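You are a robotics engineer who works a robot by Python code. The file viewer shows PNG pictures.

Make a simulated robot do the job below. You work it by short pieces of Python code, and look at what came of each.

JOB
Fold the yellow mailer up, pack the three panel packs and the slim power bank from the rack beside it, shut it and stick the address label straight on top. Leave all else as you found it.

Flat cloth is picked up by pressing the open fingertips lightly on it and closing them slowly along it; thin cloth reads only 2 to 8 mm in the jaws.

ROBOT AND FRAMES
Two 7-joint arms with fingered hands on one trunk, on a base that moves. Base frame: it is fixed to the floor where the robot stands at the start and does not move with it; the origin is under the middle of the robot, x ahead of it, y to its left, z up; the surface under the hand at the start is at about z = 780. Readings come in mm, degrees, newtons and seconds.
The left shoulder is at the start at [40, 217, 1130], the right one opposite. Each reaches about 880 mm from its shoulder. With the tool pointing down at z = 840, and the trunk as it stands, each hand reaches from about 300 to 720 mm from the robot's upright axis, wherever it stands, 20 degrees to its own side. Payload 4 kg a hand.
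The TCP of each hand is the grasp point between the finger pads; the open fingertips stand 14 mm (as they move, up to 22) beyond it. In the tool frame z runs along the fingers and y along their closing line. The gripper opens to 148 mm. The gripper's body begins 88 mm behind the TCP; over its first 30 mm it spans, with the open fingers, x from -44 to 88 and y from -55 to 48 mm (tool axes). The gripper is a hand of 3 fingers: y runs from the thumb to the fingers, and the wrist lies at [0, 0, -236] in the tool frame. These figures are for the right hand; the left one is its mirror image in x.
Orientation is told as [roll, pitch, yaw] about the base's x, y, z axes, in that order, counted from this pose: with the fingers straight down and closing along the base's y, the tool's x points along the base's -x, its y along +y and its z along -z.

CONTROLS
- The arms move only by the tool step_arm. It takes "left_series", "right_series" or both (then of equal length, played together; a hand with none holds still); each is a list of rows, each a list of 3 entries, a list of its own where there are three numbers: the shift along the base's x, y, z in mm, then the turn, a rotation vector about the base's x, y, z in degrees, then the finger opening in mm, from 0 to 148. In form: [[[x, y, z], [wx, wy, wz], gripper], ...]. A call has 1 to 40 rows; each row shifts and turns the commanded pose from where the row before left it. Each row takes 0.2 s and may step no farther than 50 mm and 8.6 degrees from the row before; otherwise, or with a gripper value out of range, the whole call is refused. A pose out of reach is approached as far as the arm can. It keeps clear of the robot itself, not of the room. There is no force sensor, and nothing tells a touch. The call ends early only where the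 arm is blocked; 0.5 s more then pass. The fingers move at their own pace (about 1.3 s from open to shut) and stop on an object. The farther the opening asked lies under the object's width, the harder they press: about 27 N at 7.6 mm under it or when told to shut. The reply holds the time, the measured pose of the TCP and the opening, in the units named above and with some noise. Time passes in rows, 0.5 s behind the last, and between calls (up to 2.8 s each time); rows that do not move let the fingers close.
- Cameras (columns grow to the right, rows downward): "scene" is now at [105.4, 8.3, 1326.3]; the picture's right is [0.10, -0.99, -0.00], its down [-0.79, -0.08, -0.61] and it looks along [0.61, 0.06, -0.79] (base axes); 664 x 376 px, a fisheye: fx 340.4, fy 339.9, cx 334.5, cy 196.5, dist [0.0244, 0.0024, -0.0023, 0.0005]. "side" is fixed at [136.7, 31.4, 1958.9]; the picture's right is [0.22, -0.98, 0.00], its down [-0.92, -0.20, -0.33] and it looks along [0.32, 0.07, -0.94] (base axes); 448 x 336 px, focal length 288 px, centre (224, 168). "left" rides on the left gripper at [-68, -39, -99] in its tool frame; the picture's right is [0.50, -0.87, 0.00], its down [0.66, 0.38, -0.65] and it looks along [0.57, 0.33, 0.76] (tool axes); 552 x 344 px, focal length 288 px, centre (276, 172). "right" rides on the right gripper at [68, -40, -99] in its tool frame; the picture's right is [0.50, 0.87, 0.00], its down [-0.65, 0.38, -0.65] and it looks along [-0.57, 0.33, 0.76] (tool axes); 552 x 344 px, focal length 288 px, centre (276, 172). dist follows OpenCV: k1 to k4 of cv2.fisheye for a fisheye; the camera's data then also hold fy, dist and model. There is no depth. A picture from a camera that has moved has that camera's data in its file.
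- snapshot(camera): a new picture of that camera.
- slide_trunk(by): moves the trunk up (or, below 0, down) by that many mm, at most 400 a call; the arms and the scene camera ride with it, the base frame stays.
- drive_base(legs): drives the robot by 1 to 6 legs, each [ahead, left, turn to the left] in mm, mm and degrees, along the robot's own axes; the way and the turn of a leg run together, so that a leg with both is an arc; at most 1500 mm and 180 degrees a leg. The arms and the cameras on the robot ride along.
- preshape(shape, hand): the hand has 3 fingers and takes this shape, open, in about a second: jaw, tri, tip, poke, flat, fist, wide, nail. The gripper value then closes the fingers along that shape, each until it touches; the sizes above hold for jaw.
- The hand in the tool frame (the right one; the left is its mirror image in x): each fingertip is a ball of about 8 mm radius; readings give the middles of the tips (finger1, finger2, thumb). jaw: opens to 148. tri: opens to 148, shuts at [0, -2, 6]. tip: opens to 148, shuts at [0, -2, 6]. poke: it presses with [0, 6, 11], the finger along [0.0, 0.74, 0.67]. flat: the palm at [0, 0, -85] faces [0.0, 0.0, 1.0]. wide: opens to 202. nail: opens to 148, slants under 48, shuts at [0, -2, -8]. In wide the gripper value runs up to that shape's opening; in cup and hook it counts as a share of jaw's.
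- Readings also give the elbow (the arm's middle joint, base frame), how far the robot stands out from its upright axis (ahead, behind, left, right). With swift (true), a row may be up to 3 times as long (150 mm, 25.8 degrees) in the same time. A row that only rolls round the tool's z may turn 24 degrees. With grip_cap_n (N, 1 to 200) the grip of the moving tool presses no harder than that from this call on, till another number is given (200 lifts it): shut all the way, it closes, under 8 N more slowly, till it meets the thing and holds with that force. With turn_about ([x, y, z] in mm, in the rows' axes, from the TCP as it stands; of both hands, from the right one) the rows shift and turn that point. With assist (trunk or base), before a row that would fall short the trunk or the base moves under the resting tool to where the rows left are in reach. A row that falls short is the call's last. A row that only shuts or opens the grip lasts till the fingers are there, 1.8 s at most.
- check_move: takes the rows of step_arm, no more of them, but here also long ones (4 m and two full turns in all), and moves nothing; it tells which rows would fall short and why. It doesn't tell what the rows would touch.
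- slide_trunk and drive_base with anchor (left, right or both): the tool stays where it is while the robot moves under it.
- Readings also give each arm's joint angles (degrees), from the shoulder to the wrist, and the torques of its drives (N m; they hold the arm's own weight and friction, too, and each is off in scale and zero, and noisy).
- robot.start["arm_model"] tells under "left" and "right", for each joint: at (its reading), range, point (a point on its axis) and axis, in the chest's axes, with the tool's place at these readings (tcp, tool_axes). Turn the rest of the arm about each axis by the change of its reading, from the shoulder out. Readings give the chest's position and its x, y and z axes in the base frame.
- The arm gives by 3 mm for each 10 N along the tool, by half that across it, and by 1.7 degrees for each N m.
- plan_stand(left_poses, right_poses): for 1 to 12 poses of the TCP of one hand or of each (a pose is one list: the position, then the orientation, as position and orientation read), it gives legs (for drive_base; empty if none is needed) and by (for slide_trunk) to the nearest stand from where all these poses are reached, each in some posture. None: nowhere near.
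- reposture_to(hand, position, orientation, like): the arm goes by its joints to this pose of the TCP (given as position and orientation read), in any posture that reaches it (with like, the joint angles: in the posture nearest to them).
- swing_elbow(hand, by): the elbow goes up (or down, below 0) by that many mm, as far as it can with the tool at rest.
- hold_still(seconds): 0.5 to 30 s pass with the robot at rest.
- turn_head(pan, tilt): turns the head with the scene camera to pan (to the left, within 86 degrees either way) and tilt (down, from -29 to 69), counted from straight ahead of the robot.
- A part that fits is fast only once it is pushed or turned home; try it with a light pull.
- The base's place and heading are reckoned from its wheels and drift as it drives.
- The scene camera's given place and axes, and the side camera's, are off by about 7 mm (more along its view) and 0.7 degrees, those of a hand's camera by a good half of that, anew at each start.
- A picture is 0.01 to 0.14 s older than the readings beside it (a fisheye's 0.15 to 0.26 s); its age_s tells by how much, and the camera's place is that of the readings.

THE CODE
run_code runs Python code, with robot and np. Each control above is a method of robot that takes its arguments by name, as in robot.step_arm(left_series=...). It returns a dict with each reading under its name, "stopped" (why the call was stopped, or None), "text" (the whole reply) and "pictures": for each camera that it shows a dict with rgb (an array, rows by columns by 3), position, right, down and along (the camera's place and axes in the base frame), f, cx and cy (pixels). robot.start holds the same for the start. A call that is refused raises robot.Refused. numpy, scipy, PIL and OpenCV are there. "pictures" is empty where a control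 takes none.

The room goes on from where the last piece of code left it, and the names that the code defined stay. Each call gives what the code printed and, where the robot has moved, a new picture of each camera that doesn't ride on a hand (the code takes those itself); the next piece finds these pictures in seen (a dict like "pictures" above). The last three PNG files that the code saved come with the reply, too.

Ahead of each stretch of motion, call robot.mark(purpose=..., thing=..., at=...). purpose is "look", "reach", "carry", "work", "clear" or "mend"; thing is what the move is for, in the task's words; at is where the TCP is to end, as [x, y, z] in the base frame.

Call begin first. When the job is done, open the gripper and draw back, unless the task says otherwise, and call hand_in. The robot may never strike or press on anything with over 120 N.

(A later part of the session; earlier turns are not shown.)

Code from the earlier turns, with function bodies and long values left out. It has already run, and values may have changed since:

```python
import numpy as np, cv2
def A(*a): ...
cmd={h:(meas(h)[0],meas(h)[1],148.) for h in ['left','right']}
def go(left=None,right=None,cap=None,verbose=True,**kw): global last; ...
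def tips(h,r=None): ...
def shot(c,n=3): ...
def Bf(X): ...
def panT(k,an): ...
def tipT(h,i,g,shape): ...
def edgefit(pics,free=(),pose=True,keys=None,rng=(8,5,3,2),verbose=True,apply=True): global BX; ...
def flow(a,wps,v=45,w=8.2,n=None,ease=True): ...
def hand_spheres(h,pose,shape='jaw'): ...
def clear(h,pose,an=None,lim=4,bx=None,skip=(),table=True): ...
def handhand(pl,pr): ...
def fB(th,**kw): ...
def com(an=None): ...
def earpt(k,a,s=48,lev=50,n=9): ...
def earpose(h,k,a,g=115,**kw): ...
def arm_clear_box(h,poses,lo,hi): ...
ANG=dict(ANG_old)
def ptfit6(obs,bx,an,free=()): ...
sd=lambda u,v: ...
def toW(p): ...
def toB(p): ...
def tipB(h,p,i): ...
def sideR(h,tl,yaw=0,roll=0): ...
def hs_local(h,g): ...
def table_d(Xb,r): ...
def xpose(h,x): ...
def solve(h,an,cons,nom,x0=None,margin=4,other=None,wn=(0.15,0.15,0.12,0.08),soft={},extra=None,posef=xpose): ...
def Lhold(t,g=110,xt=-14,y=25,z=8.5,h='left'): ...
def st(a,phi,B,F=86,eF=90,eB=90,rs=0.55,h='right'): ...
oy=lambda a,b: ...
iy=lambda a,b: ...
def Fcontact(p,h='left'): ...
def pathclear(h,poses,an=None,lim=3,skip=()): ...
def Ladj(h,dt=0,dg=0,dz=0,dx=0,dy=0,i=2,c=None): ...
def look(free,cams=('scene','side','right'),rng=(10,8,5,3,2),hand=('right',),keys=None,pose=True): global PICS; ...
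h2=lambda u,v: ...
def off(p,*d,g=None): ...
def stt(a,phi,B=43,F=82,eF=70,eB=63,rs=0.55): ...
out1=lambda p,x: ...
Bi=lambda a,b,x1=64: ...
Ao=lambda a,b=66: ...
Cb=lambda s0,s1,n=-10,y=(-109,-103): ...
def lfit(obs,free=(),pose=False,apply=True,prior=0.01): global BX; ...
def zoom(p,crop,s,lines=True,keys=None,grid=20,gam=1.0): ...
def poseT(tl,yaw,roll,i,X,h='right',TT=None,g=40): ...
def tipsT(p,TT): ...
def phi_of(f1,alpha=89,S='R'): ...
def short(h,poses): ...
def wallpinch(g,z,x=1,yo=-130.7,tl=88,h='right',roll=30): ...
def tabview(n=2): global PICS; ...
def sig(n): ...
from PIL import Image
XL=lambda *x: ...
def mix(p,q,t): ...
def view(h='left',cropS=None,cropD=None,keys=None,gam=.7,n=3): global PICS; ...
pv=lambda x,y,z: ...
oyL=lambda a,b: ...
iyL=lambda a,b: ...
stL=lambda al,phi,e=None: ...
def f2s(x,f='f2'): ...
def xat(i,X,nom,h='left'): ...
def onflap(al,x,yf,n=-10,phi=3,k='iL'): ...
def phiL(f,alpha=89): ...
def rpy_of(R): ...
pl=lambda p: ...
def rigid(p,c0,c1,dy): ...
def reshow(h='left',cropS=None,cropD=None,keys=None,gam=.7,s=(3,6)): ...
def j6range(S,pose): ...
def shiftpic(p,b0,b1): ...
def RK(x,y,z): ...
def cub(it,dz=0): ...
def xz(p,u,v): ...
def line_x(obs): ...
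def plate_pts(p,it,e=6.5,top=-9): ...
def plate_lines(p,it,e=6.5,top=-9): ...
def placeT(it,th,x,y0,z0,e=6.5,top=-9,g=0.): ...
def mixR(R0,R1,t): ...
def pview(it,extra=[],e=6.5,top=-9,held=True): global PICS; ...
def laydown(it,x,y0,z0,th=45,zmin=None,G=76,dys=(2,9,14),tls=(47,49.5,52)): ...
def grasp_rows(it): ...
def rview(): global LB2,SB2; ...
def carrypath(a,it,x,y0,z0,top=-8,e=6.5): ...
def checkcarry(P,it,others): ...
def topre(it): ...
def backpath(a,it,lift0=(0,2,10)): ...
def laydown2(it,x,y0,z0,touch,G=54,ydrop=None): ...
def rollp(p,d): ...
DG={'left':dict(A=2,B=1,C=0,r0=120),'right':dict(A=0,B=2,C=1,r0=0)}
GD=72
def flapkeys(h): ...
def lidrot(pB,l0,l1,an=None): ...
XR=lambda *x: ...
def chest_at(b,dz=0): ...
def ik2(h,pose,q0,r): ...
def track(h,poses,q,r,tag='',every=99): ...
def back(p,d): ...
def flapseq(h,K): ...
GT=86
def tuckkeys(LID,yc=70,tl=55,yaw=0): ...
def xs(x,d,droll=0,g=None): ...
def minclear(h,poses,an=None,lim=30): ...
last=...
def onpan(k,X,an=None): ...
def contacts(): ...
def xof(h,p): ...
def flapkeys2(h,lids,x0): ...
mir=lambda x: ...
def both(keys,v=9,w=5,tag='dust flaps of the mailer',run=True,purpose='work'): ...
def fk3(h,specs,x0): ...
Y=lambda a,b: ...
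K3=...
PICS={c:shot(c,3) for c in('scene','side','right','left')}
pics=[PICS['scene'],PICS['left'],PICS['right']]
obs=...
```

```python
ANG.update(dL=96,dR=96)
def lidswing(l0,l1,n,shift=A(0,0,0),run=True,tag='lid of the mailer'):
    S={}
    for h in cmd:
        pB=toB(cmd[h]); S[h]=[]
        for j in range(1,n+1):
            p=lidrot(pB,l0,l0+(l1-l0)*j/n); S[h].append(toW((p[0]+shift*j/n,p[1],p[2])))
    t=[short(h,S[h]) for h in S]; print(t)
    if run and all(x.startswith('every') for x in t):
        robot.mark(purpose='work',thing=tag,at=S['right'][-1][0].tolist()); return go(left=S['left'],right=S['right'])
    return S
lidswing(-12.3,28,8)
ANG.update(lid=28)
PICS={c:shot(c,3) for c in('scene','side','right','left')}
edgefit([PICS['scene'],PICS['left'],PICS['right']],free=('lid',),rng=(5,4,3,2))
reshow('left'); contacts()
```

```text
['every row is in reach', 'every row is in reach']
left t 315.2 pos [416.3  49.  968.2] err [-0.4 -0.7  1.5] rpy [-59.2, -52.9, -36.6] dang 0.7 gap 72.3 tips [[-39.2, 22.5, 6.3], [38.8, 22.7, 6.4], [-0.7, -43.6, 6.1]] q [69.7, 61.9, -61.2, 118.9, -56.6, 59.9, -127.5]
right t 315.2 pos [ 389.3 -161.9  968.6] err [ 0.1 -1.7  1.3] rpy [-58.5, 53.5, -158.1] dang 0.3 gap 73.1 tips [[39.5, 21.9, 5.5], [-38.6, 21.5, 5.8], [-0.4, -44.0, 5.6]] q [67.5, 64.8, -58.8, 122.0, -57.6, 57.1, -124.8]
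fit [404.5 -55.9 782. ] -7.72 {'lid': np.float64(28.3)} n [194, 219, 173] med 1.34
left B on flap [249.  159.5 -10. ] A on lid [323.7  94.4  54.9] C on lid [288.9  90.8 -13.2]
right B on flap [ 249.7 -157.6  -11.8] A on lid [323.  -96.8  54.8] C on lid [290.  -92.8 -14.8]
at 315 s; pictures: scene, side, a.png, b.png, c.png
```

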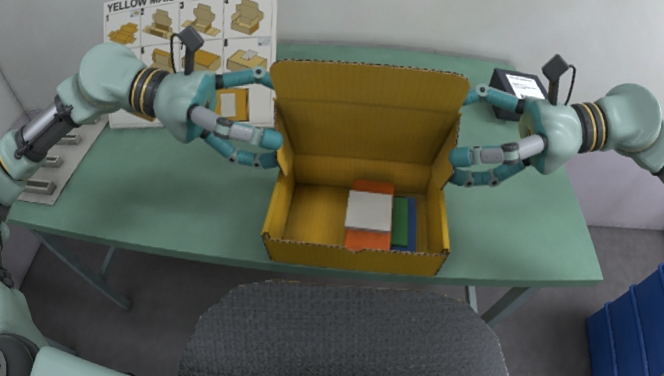

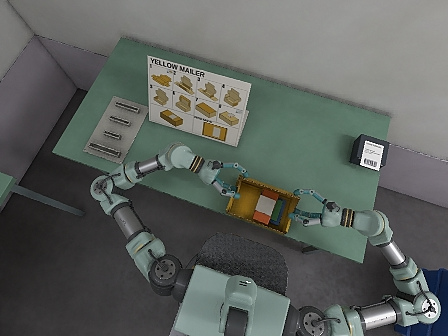

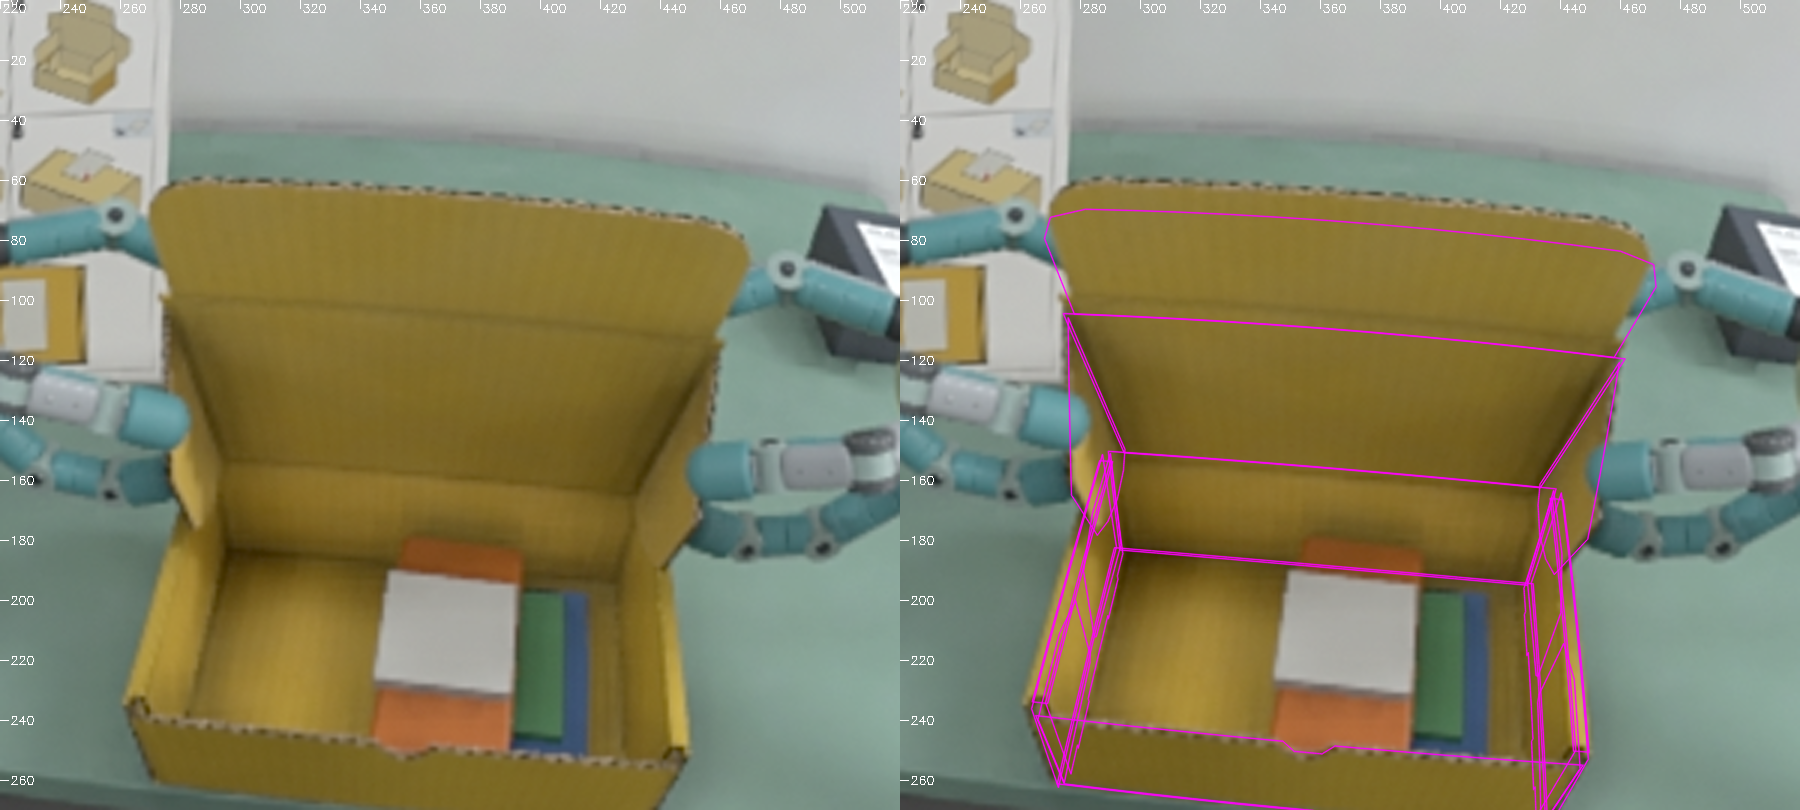

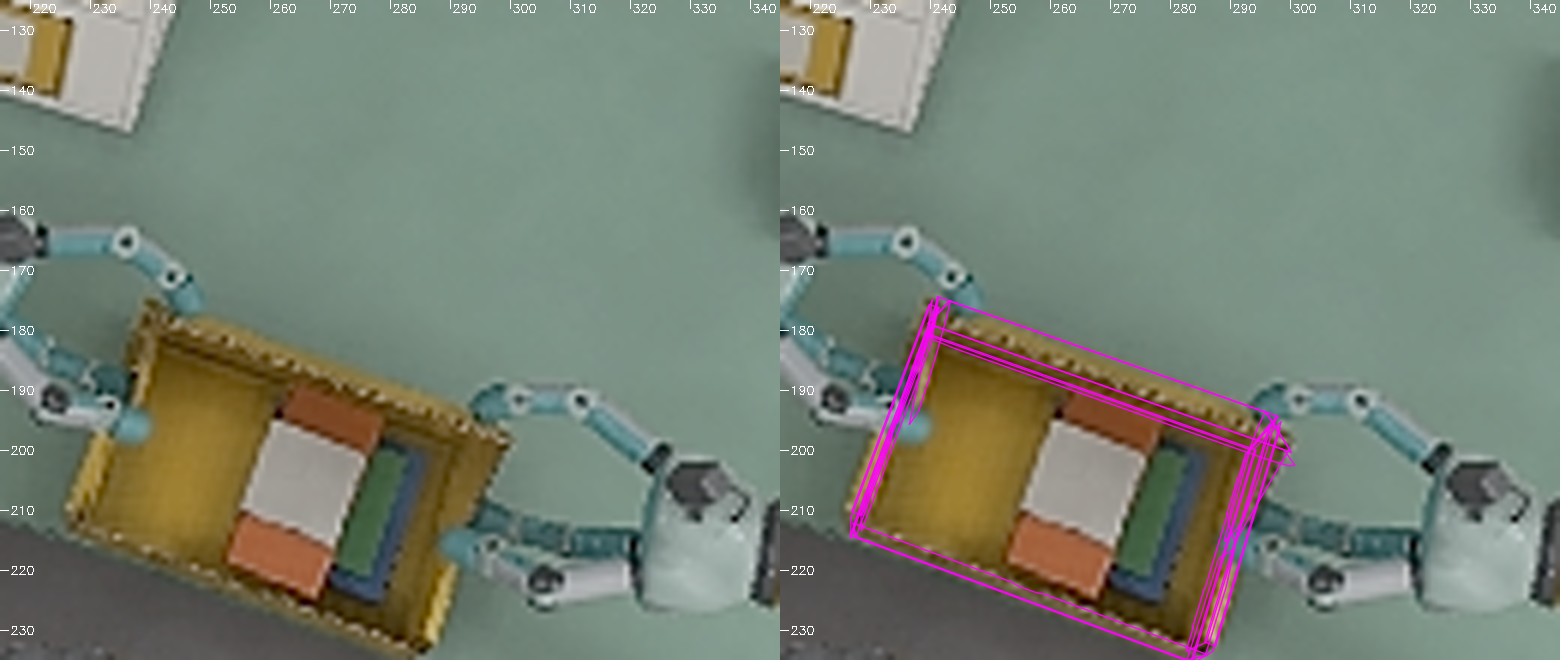

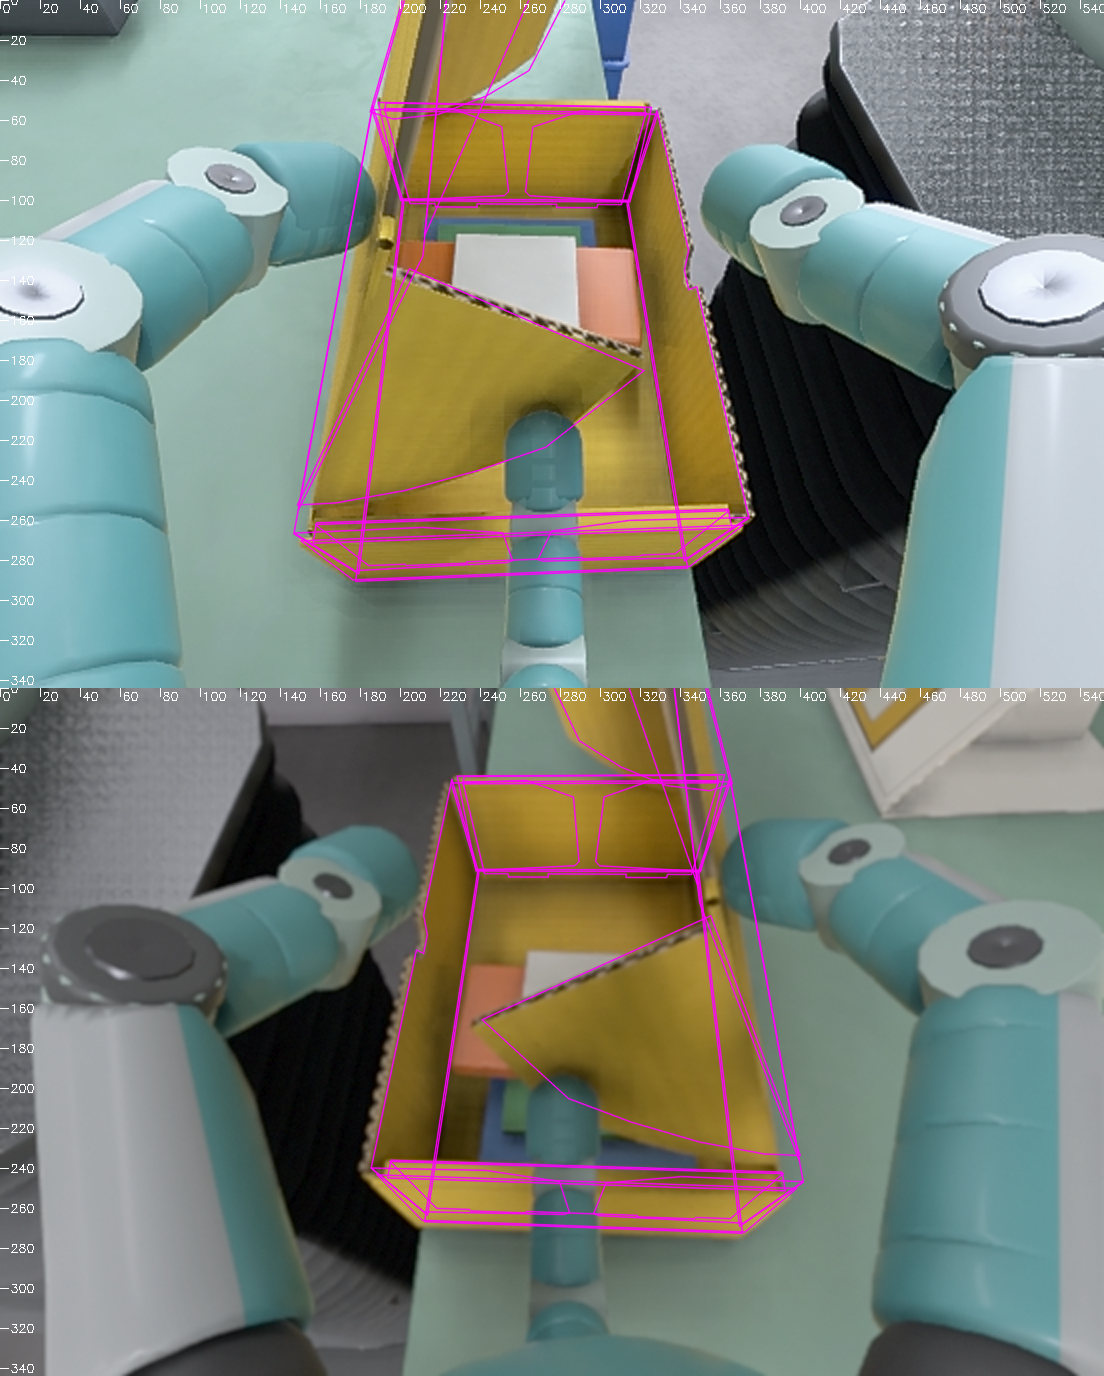

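```python
ANG.update(B=90,lid=21)
pics=[PICS['scene'],PICS['left'],PICS['right']]
edgefit(pics,free=('lid','B'),rng=(4,3,2))
reshow('left'); contacts()
im=np.hstack([zoom(PICS['left'],(130,200,260,300),7,False,gam=.7),zoom(PICS['right'],(290,190,420,290),7,False,gam=.6)]); Image.fromarray(im).save('b.png')
```

```text
fit [404.7 -55.6 782. ] -7.81 {'lid': np.float64(20.8), 'B': np.float64(89.9)} n [229, 232, 245] med 1.24
left B on flap [243.8 161.2  -9.9] A on lid [318.   94.1  61.2] C on lid [287.6  90.6  -8.9]
right B on flap [ 244.5 -158.9  -12.2] A on lid [317.2 -97.1  60.7] C on lid [288.7 -93.  -10.7]
at 315 s; pictures: a.png, c.png, b.png
```

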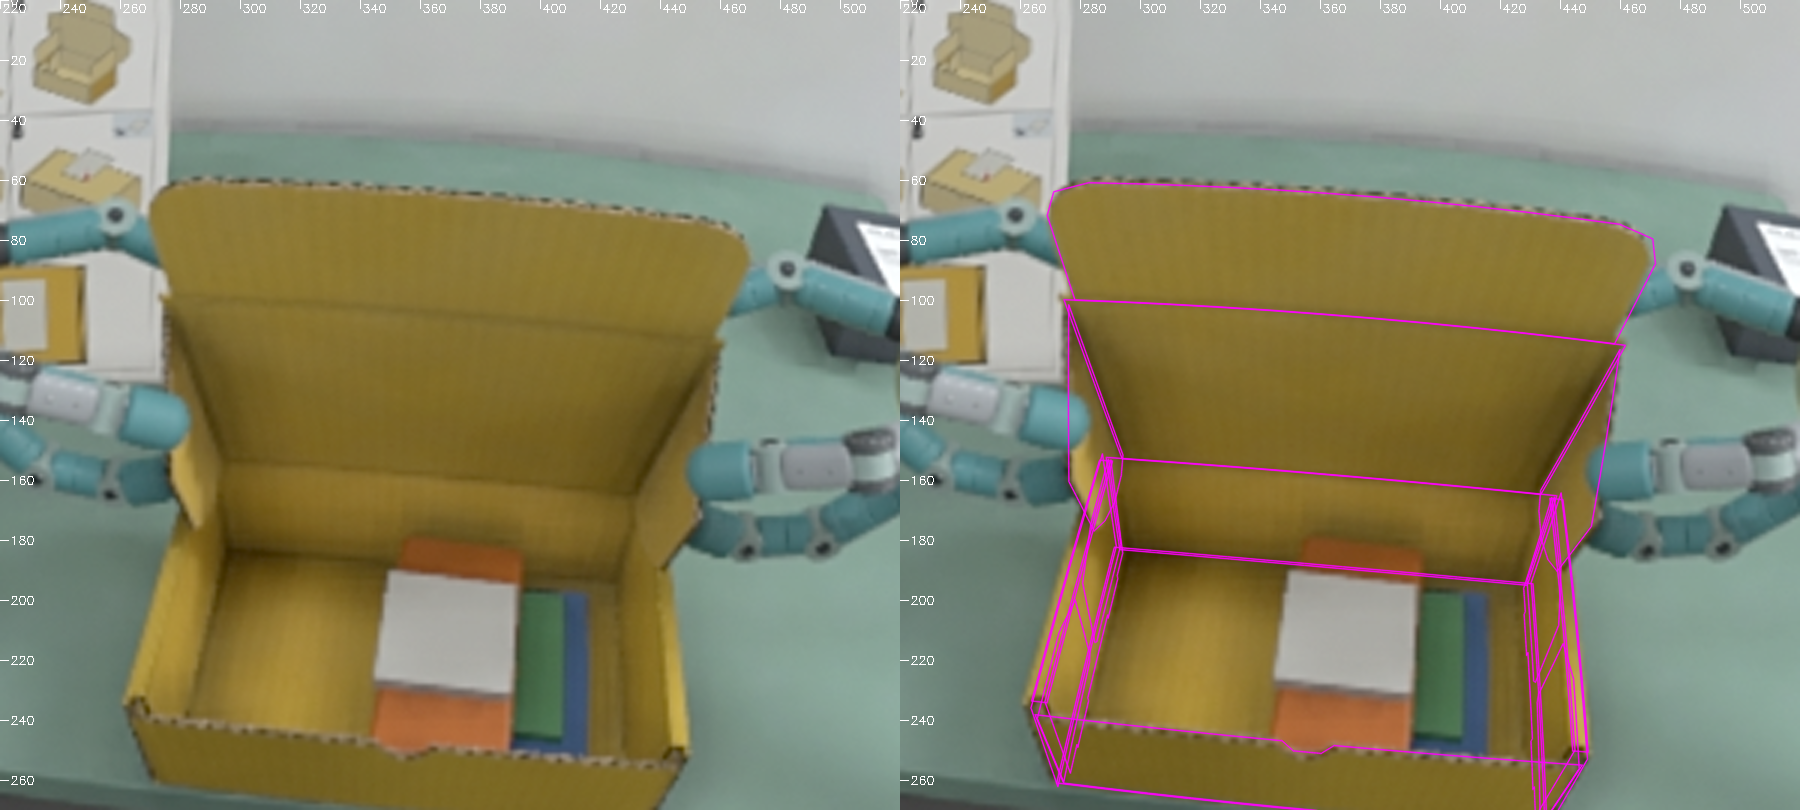

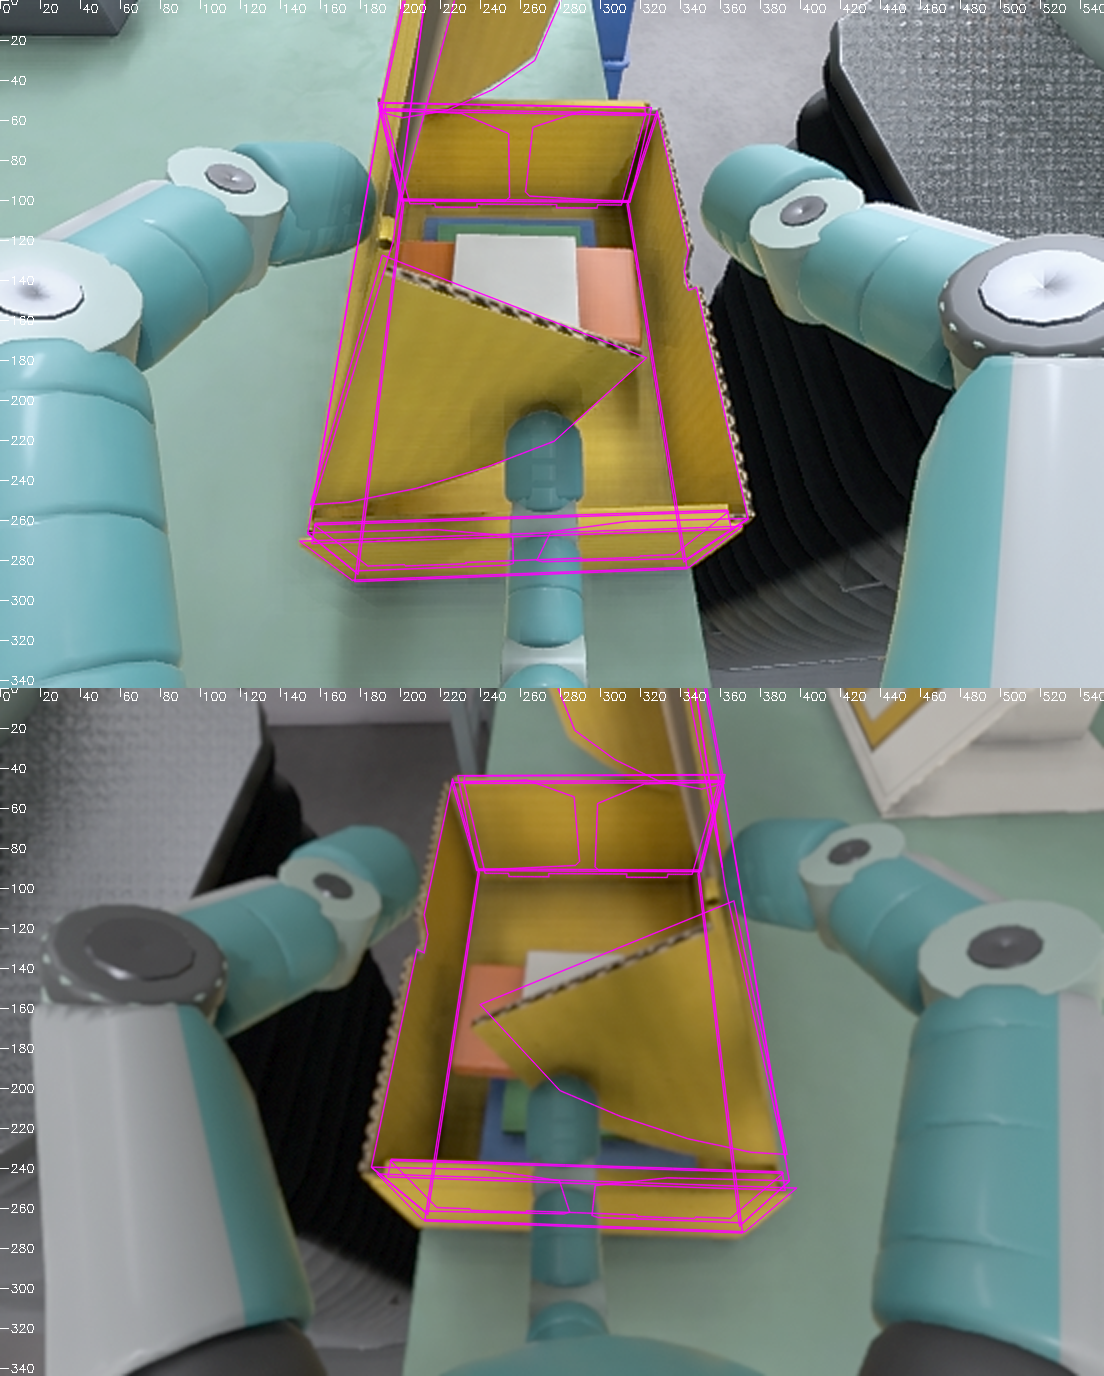

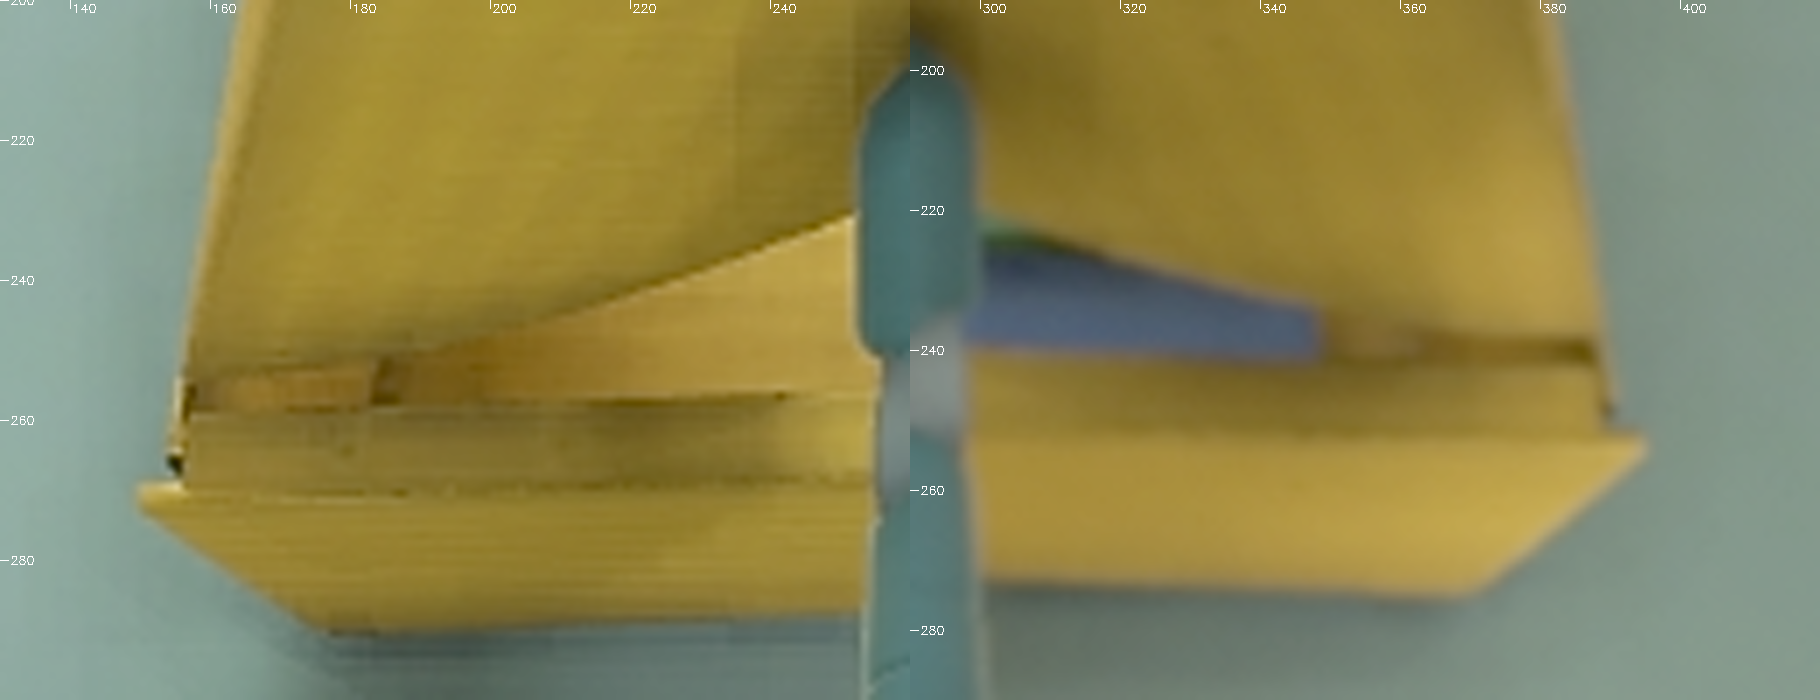

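```python
ANG.update(B=90,lid=21)
S=lidswing(21,50,6,run=False)
an={'lid':50,'dL':96,'dR':96}
for h in S:
    print(h,[np.round(tipB(h,toB(S[h][-1]),i)).tolist() for i in range(3)],clear(h,S[h][-1],an,lim=12,table=False))
    sy=1 if h=='left' else -1
    S[h]+=[off(S[h][-1],0,sy*4,0),off(S[h][-1],0,sy*8,0)]
t=[short(h,S[h]) for h in S]; print(t)
if all(x.startswith('every') for x in t):
    robot.mark(purpose='work',thing='lid of the mailer',at=S['right'][-1][0].tolist()); go(left=S['left'],right=S['right'])
    ANG.update(lid=50,dL=89,dR=89)
    PICS={c:shot(c,3) for c in('scene','side','right','left')}
    edgefit([PICS['scene'],PICS['left'],PICS['right']],free=('lid','B'),rng=(4,3,2))
    CS=(220,80,520,300); reshow('left'); contacts()
```

```text
['every row is in reach', 'every row is in reach']
left [[-21.0, 92.0, 167.0], [-26.0, 114.0, 93.0], [-90.0, 95.0, 132.0]] {'f1t-lid': -2, 'f1m-lid': 9, 'f1t-T': 9, 'f2t-eFL': 12, 'f1t-dL': 7, 'f1m-dL': 10, 'f2t-dL': 0, 'f2t-oL': 8, 'f2m-oL': 12, 'f2t-rL': 8, 'f2m-rL': 12, 'f2t-iL': 9}
right [[-20.0, -91.0, 168.0], [-25.0, -114.0, 94.0], [-89.0, -95.0, 133.0]] {'f1t-lid': 0, 'f1m-lid': 11, 'f1t-T': 9, 'f1t-dR': 8, 'f1m-dR': 11, 'f2t-dR': 0, 'f2t-oR': 9, 'f2t-rR': 9, 'f2t-iR': 10}
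['every row is in reach', 'every row is in reach']
left t 318.2 pos [374.8  61.8 915.2] err [ 0.2 -1.8  0.8] rpy [-7.8, -72.6, -83.7] dang 0.6 gap 71.3 tips [[-38.3, 21.8, 6.2], [38.4, 22.5, 6.5], [-0.7, -43.6, 6.1]] q [57.0, 72.2, -60.2, 134.1, -59.7, 40.1, -149.8]
right t 318.2 pos [ 343.9 -163.2  914.2] err [-0.6 -1.1 -1.3] rpy [-6.8, 72.3, -110.3] dang 0.4 gap 72.3 tips [[38.0, 22.5, 6.3], [-38.3, 22.5, 6.5], [-0.4, -44.0, 5.6]] q [53.8, 74.9, -57.7, 136.7, -61.3, 37.6, -147.1]
fit [404.  -55.4 782. ] -8.19 {'lid': np.float64(50.5), 'B': np.float64(88.7)} n [297, 228, 243] med 1.12
left B on flap [243.6 163.1  -9.9] A on lid [317.2 100.5  63.4] C on lid [287.8  97.5  -6. ]
right B on flap [ 241.7 -162.6  -13.1] A on lid [ 315.3 -105.8   64.5] C on lid [ 285.6 -100.2   -6.1]
at 318 s; pictures: scene, side, a.png, b.png, c.png
```

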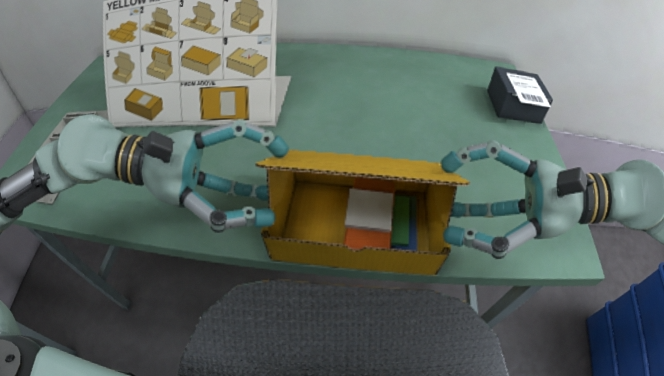

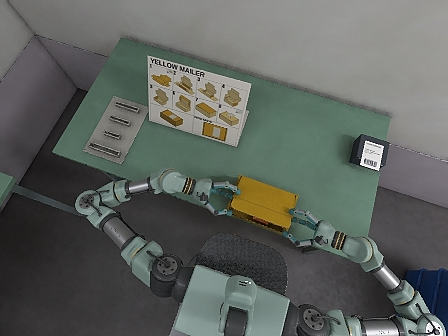

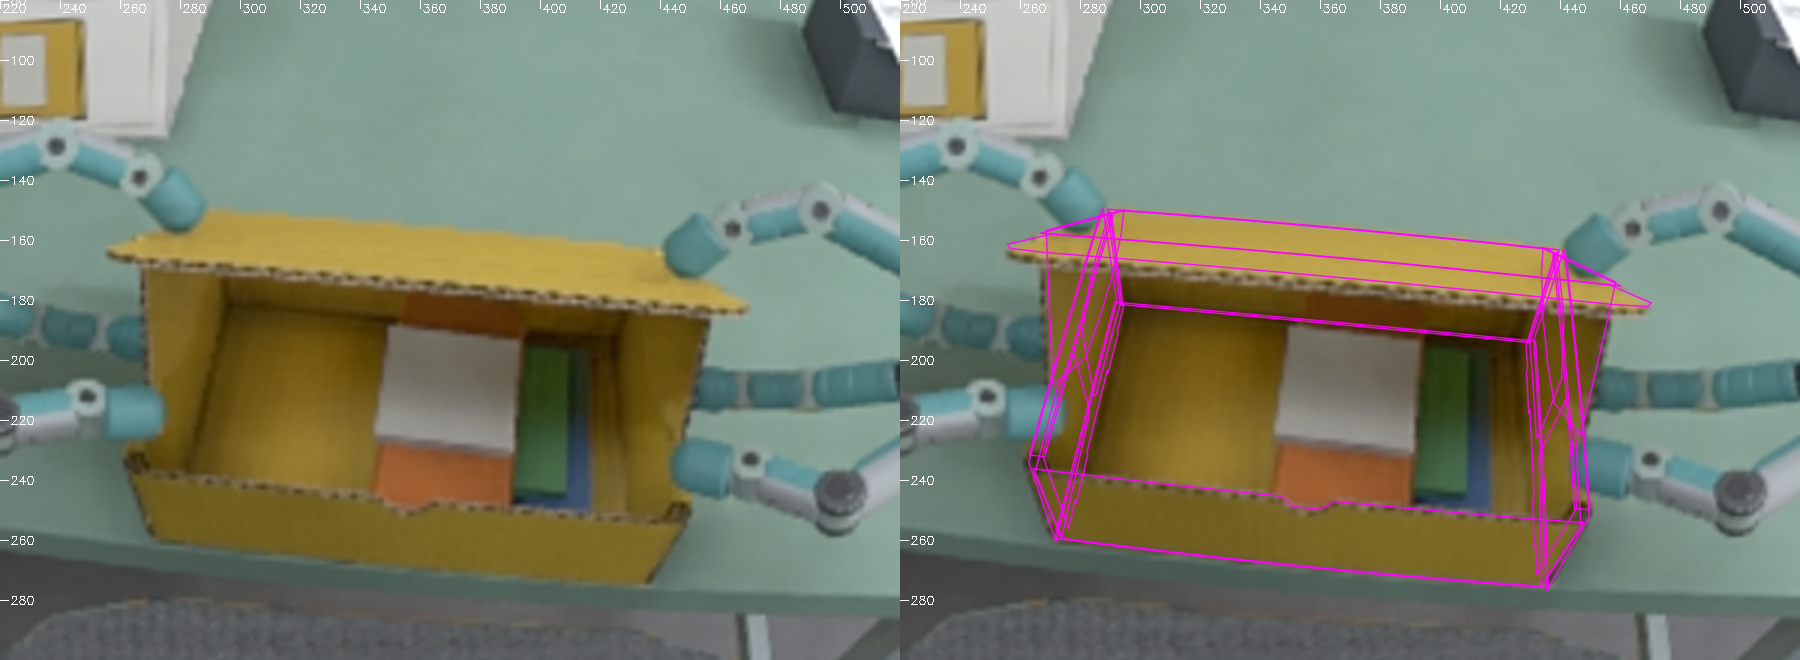

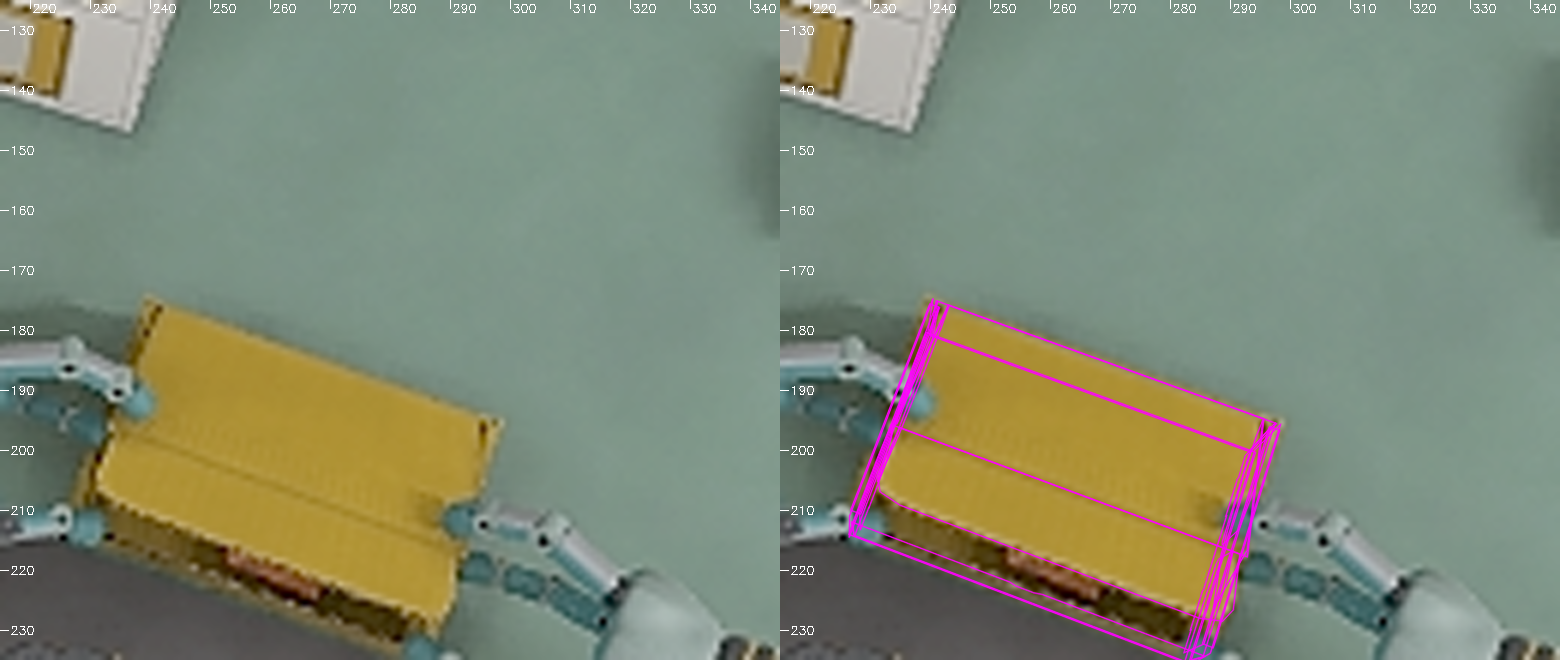

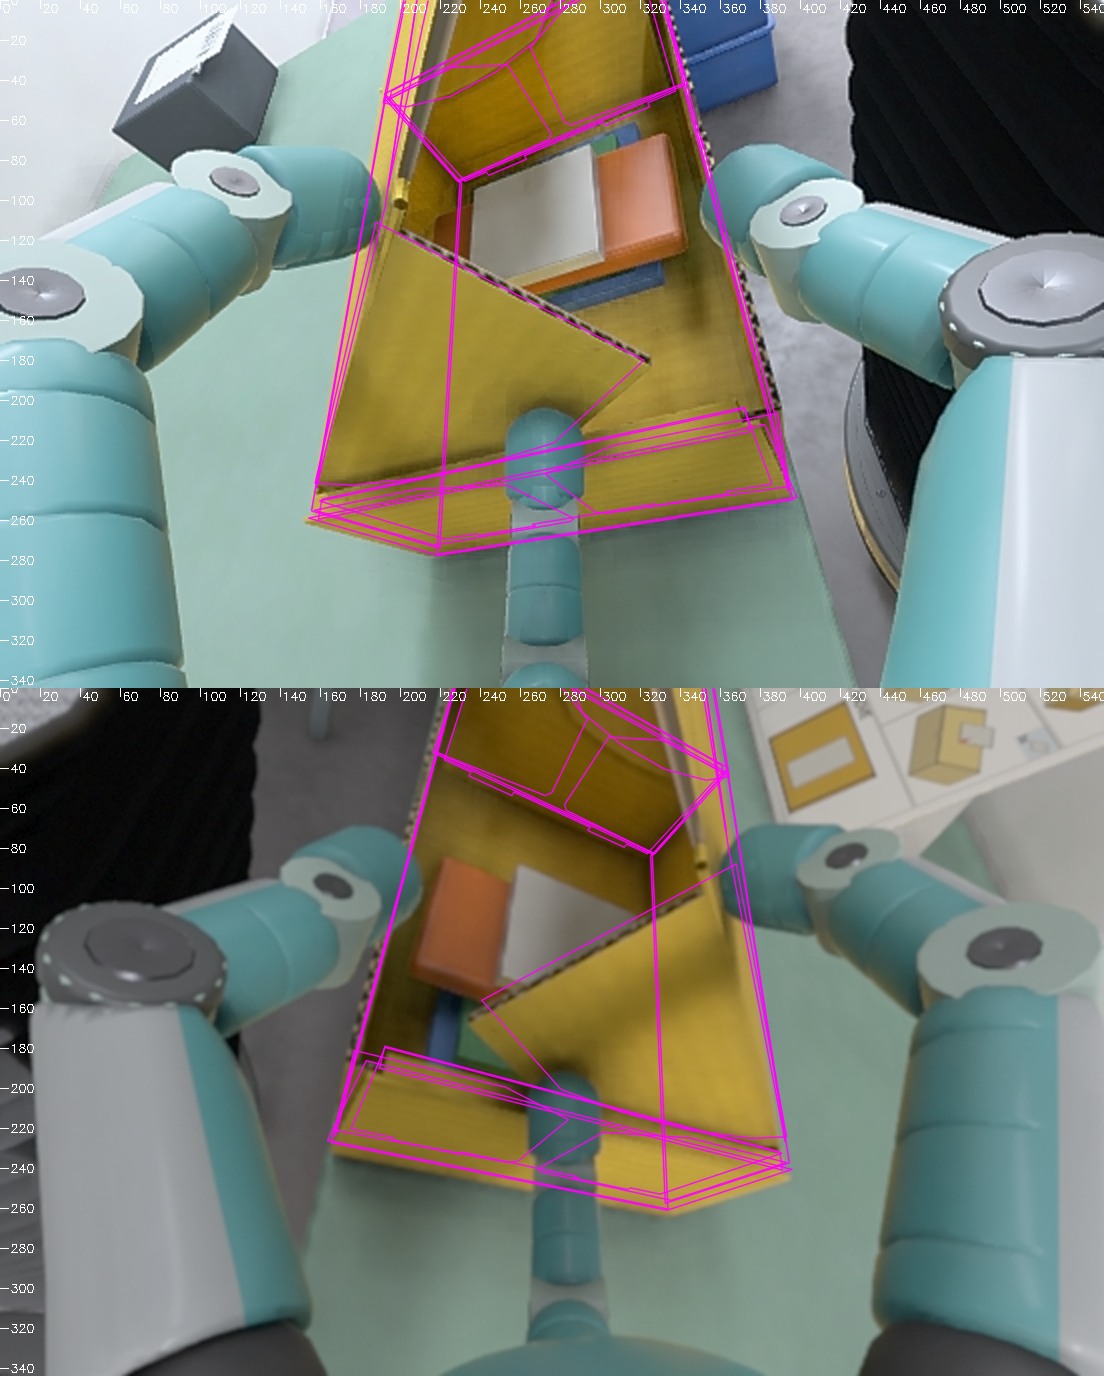

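```python
BX={'o':A(404.3,-56.3,782),'yaw':-8.0}; ANG.update(B=89.5,lid=51,dL=89,dR=89)
LID=56.7; anT={'B':86,'lid':LID,'dL':89,'dR':89}
def tuckkeys(yc=72,tl=46,yaw=10,Tend=108,g=GT):
    out=[]
    x=solve('right',{**anT,'T':Tend},[(1,'T',(352,354),(yc-2,yc+2),-9.3),(0,'lid',(225,255),(yc-15,yc+15),-12)],A(tl,yaw,138,g),margin=4,wn=(.3,.3,.1,3))
    for T,s,dt in ((0,56,8),(25,56,6),(50,55,4),(80,53,2)):
        R,t=panT('T',{**ANG,**anT,'T':T}); X=R@A(303+s,yc,-9.3)+t
        xx=xat(1,X,(x[3]+dt,x[4],x[5],x[6]),'right'); out.append(xx); print(T,np.round(xx).astype(int).tolist(),np.round(X).tolist(),clear('right',XR(*xx),{**anT,'T':T},lim=8))
    return out+[x]
KT=tuckkeys()
xD=xat(2,A(-54,113.5,84),(26,6,150,50),'left'); xD2=xat(2,A(-72,118,84),(26,6,150,50),'left')
print(clear('left',XL(*xD),lim=8),[handhand(XL(*xD),XR(*k)) for k in KT])
TK=[XR(*x) for x in KT]; TC=[toW(lidrot(xpose('right',KT[-1]),LID,l,anT)) for l in (62,68,74)]
for p,l in zip(TC,(62,68,74)): print(l,[np.round(tipB('right',toB(p),i)).astype(int).tolist() for i in range(3)],clear('right',p,{**anT,'lid':l,'T':108},lim=8),handhand(XL(*xD2),p))
qL=track('left',flow(cmd['left'],[XL(*xD),XL(*xD2)]),last['left_joint angles'],last,'door')
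qR=track('right',flow(cmd['right'],[TK[0]]),last['right_joint angles'],last,'t0'); qR=track('right',flow(TK[0],TK[1:]),qR,last,'t4'); qR=track('right',TC,qR,last,'tc')
print(xof('left',cmd['left']).round(1),xof('right',cmd['right']).round(1),xD.round(1))
```

```text
{'B': 86, 'lid': 57, 'T': 108} x [-24, 92, 150, 45, 6, 142, 86] tips [[25, 88, 132], [-62, 69, 123], [-35, 131, 181]] cost 1 {'f1t-lid': 1, 'f2t-T': -1} tab 116
0 [-39, 98, 230, 53, 6, 142, 86] [-77.0, 72.0, 206.0] {'f2t-T': -1, 'f2m-T': 7}
25 [-53, 97, 210, 51, 6, 142, 86] [-91.0, 72.0, 186.0] {'f2t-T': -1}
50 [-55, 96, 187, 49, 6, 142, 86] [-93.0, 72.0, 162.0] {'f2t-T': -1}
80 [-44, 95, 162, 47, 6, 142, 86] [-83.0, 72.0, 136.0] {'f1t-lid': -1, 'f2t-T': -1}
{'f1t-eFL': 5, 'tht-eFL': 2, 'tht-dL': -1, 'thm-dL': 8, 'f1t-oL': 1, 'f2t-oL': 8, 'tht-oL': 3, 'tht-rL': 0, 'tht-iL': 0} [('thp', 'f2t', 95), ('thp', 'f1t', 81), ('thp', 'f1t', 66), ('thp', 'tht', 47), ('thp', 'tht', 39)]
62 [[20, 88, 126], [-66, 69, 109], [-44, 131, 170]] {'f1t-lid': 1, 'f2t-T': -1, 'f2m-T': 5} ('thp', 'tht', 34)
68 [[15, 88, 119], [-69, 69, 94], [-54, 131, 156]] {'f1t-lid': 1, 'f2t-T': -1, 'f2m-T': 5} ('thp', 'tht', 20)
74 [[10, 88, 112], [-70, 69, 78], [-62, 131, 141]] {'f2t-F': 2, 'f2m-F': 4, 'f1t-lid': 1, 'f2t-T': -1, 'f2m-T': 5} ('thp', 'tht', 9)
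  left door 10 [64, 71, -77, 126, -60, 54, -85] err 0 step 7 elb [245, 523, 971]
  right t0 9 [102, 19, -70, 113, -97, 83, -27] err 1 step 27 elb [360, -358, 1110]
  right t4 2 [87, 25, -72, 120, -104, 72, -27] err 0 step 7 elb [354, -394, 1021]
  right tc 2 [87, 25, -79, 135, -131, 72, -15] err 0 step 10 elb [355, -392, 1015]
[-46.1 114.6 132.4  16.8  -6.4  62.1  72. ] [ -44.5 -113.1  133.5   17.4   -5.6   62.    72. ] [-51.9 133.6  56.6  26.    6.  150.   50. ]
at 318 s; pictures: none, as the robot has not moved
```

```python
x0=xof('left',cmd['left']); oD=(26,0,150,50)
hov=xat(2,A(-61,120,90),oD,'left')
wp=[xs(x0,(1,14,3)),xs(x0,(-1,40,0),4),A(-55,166,98,22,-3,108,60),xat(2,A(-64,134,95),(26,0,146,50),'left'),hov]
path=flow(cmd['left'],[XL(*w) for w in wp],v=22,w=8)
fine=flow(cmd['left'],[XL(*w) for w in wp],v=4,w=2)
print(len(path),minclear('left',fine[6:-4]),clear('left',path[-1],lim=10,table=False),min(table_d(*hand_spheres('left',toB(p))[1:]).min() for p in fine).round())
t=short('left',path); print(t)
```

```text
13 [('f1t-lid', (12, 0)), ('f1t-dL', (12, 0)), ('tht-dL', (15, 43)), ('tht-oL', (15, 43)), ('tht-rL', (15, 43)), ('tht-eFL', (18, 43))] {'tht-eFL': 8, 'tht-dL': 4, 'tht-oL': 6, 'tht-rL': 6, 'tht-iL': 7} 38.0
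every row is in reach
at 318 s; pictures: scene, side
```

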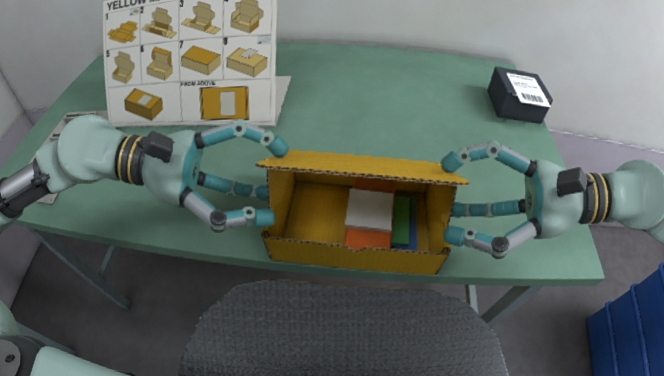

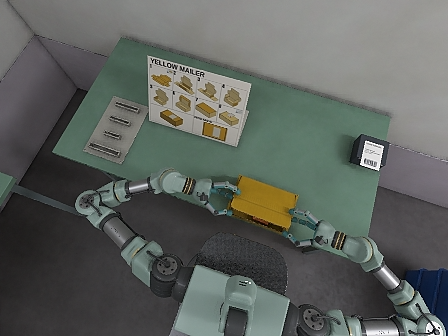

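```python
robot.mark(purpose='reach',thing='left wall of the mailer (to hold box and lid)',at=path[-1][0].tolist())
go(left=path)
PICS={c:shot(c,3) for c in('scene','side','right','left')}
edgefit([PICS['scene'],PICS['left'],PICS['right']],free=('lid','B'),rng=(4,3,2),apply=False)
reshow('left')
for hh in cmd: print(hh,[np.round(Bf(q),1).tolist() for q in tips(hh)])
```

```text
left t 321.9 pos [364.2  89.4 844.9] err [ 0.8 -1.7  0.3] rpy [-64.2, 0.6, -8.4] dang 0.7 gap 51.2 tips [[-28.0, 17.6, 6.2], [28.3, 16.9, 5.0], [-0.9, -33.5, 6.0]] q [58.2, 72.8, -70.3, 128.7, -63.0, 49.8, -76.4]
fit [404.4 -54.6 782. ] -8.09 {'lid': np.float64(47.1), 'B': np.float64(91.3)} n [290, 33, 221] med 0.94
left [[-32.2, 140.6, 44.1], [-88.4, 141.8, 45.8], [-58.9, 118.7, 90.4]]
right [[-19.4, -99.6, 166.0], [-24.3, -122.0, 93.3], [-88.1, -104.9, 132.0]]
at 322 s; pictures: scene, side, a.png, b.png, c.png
```

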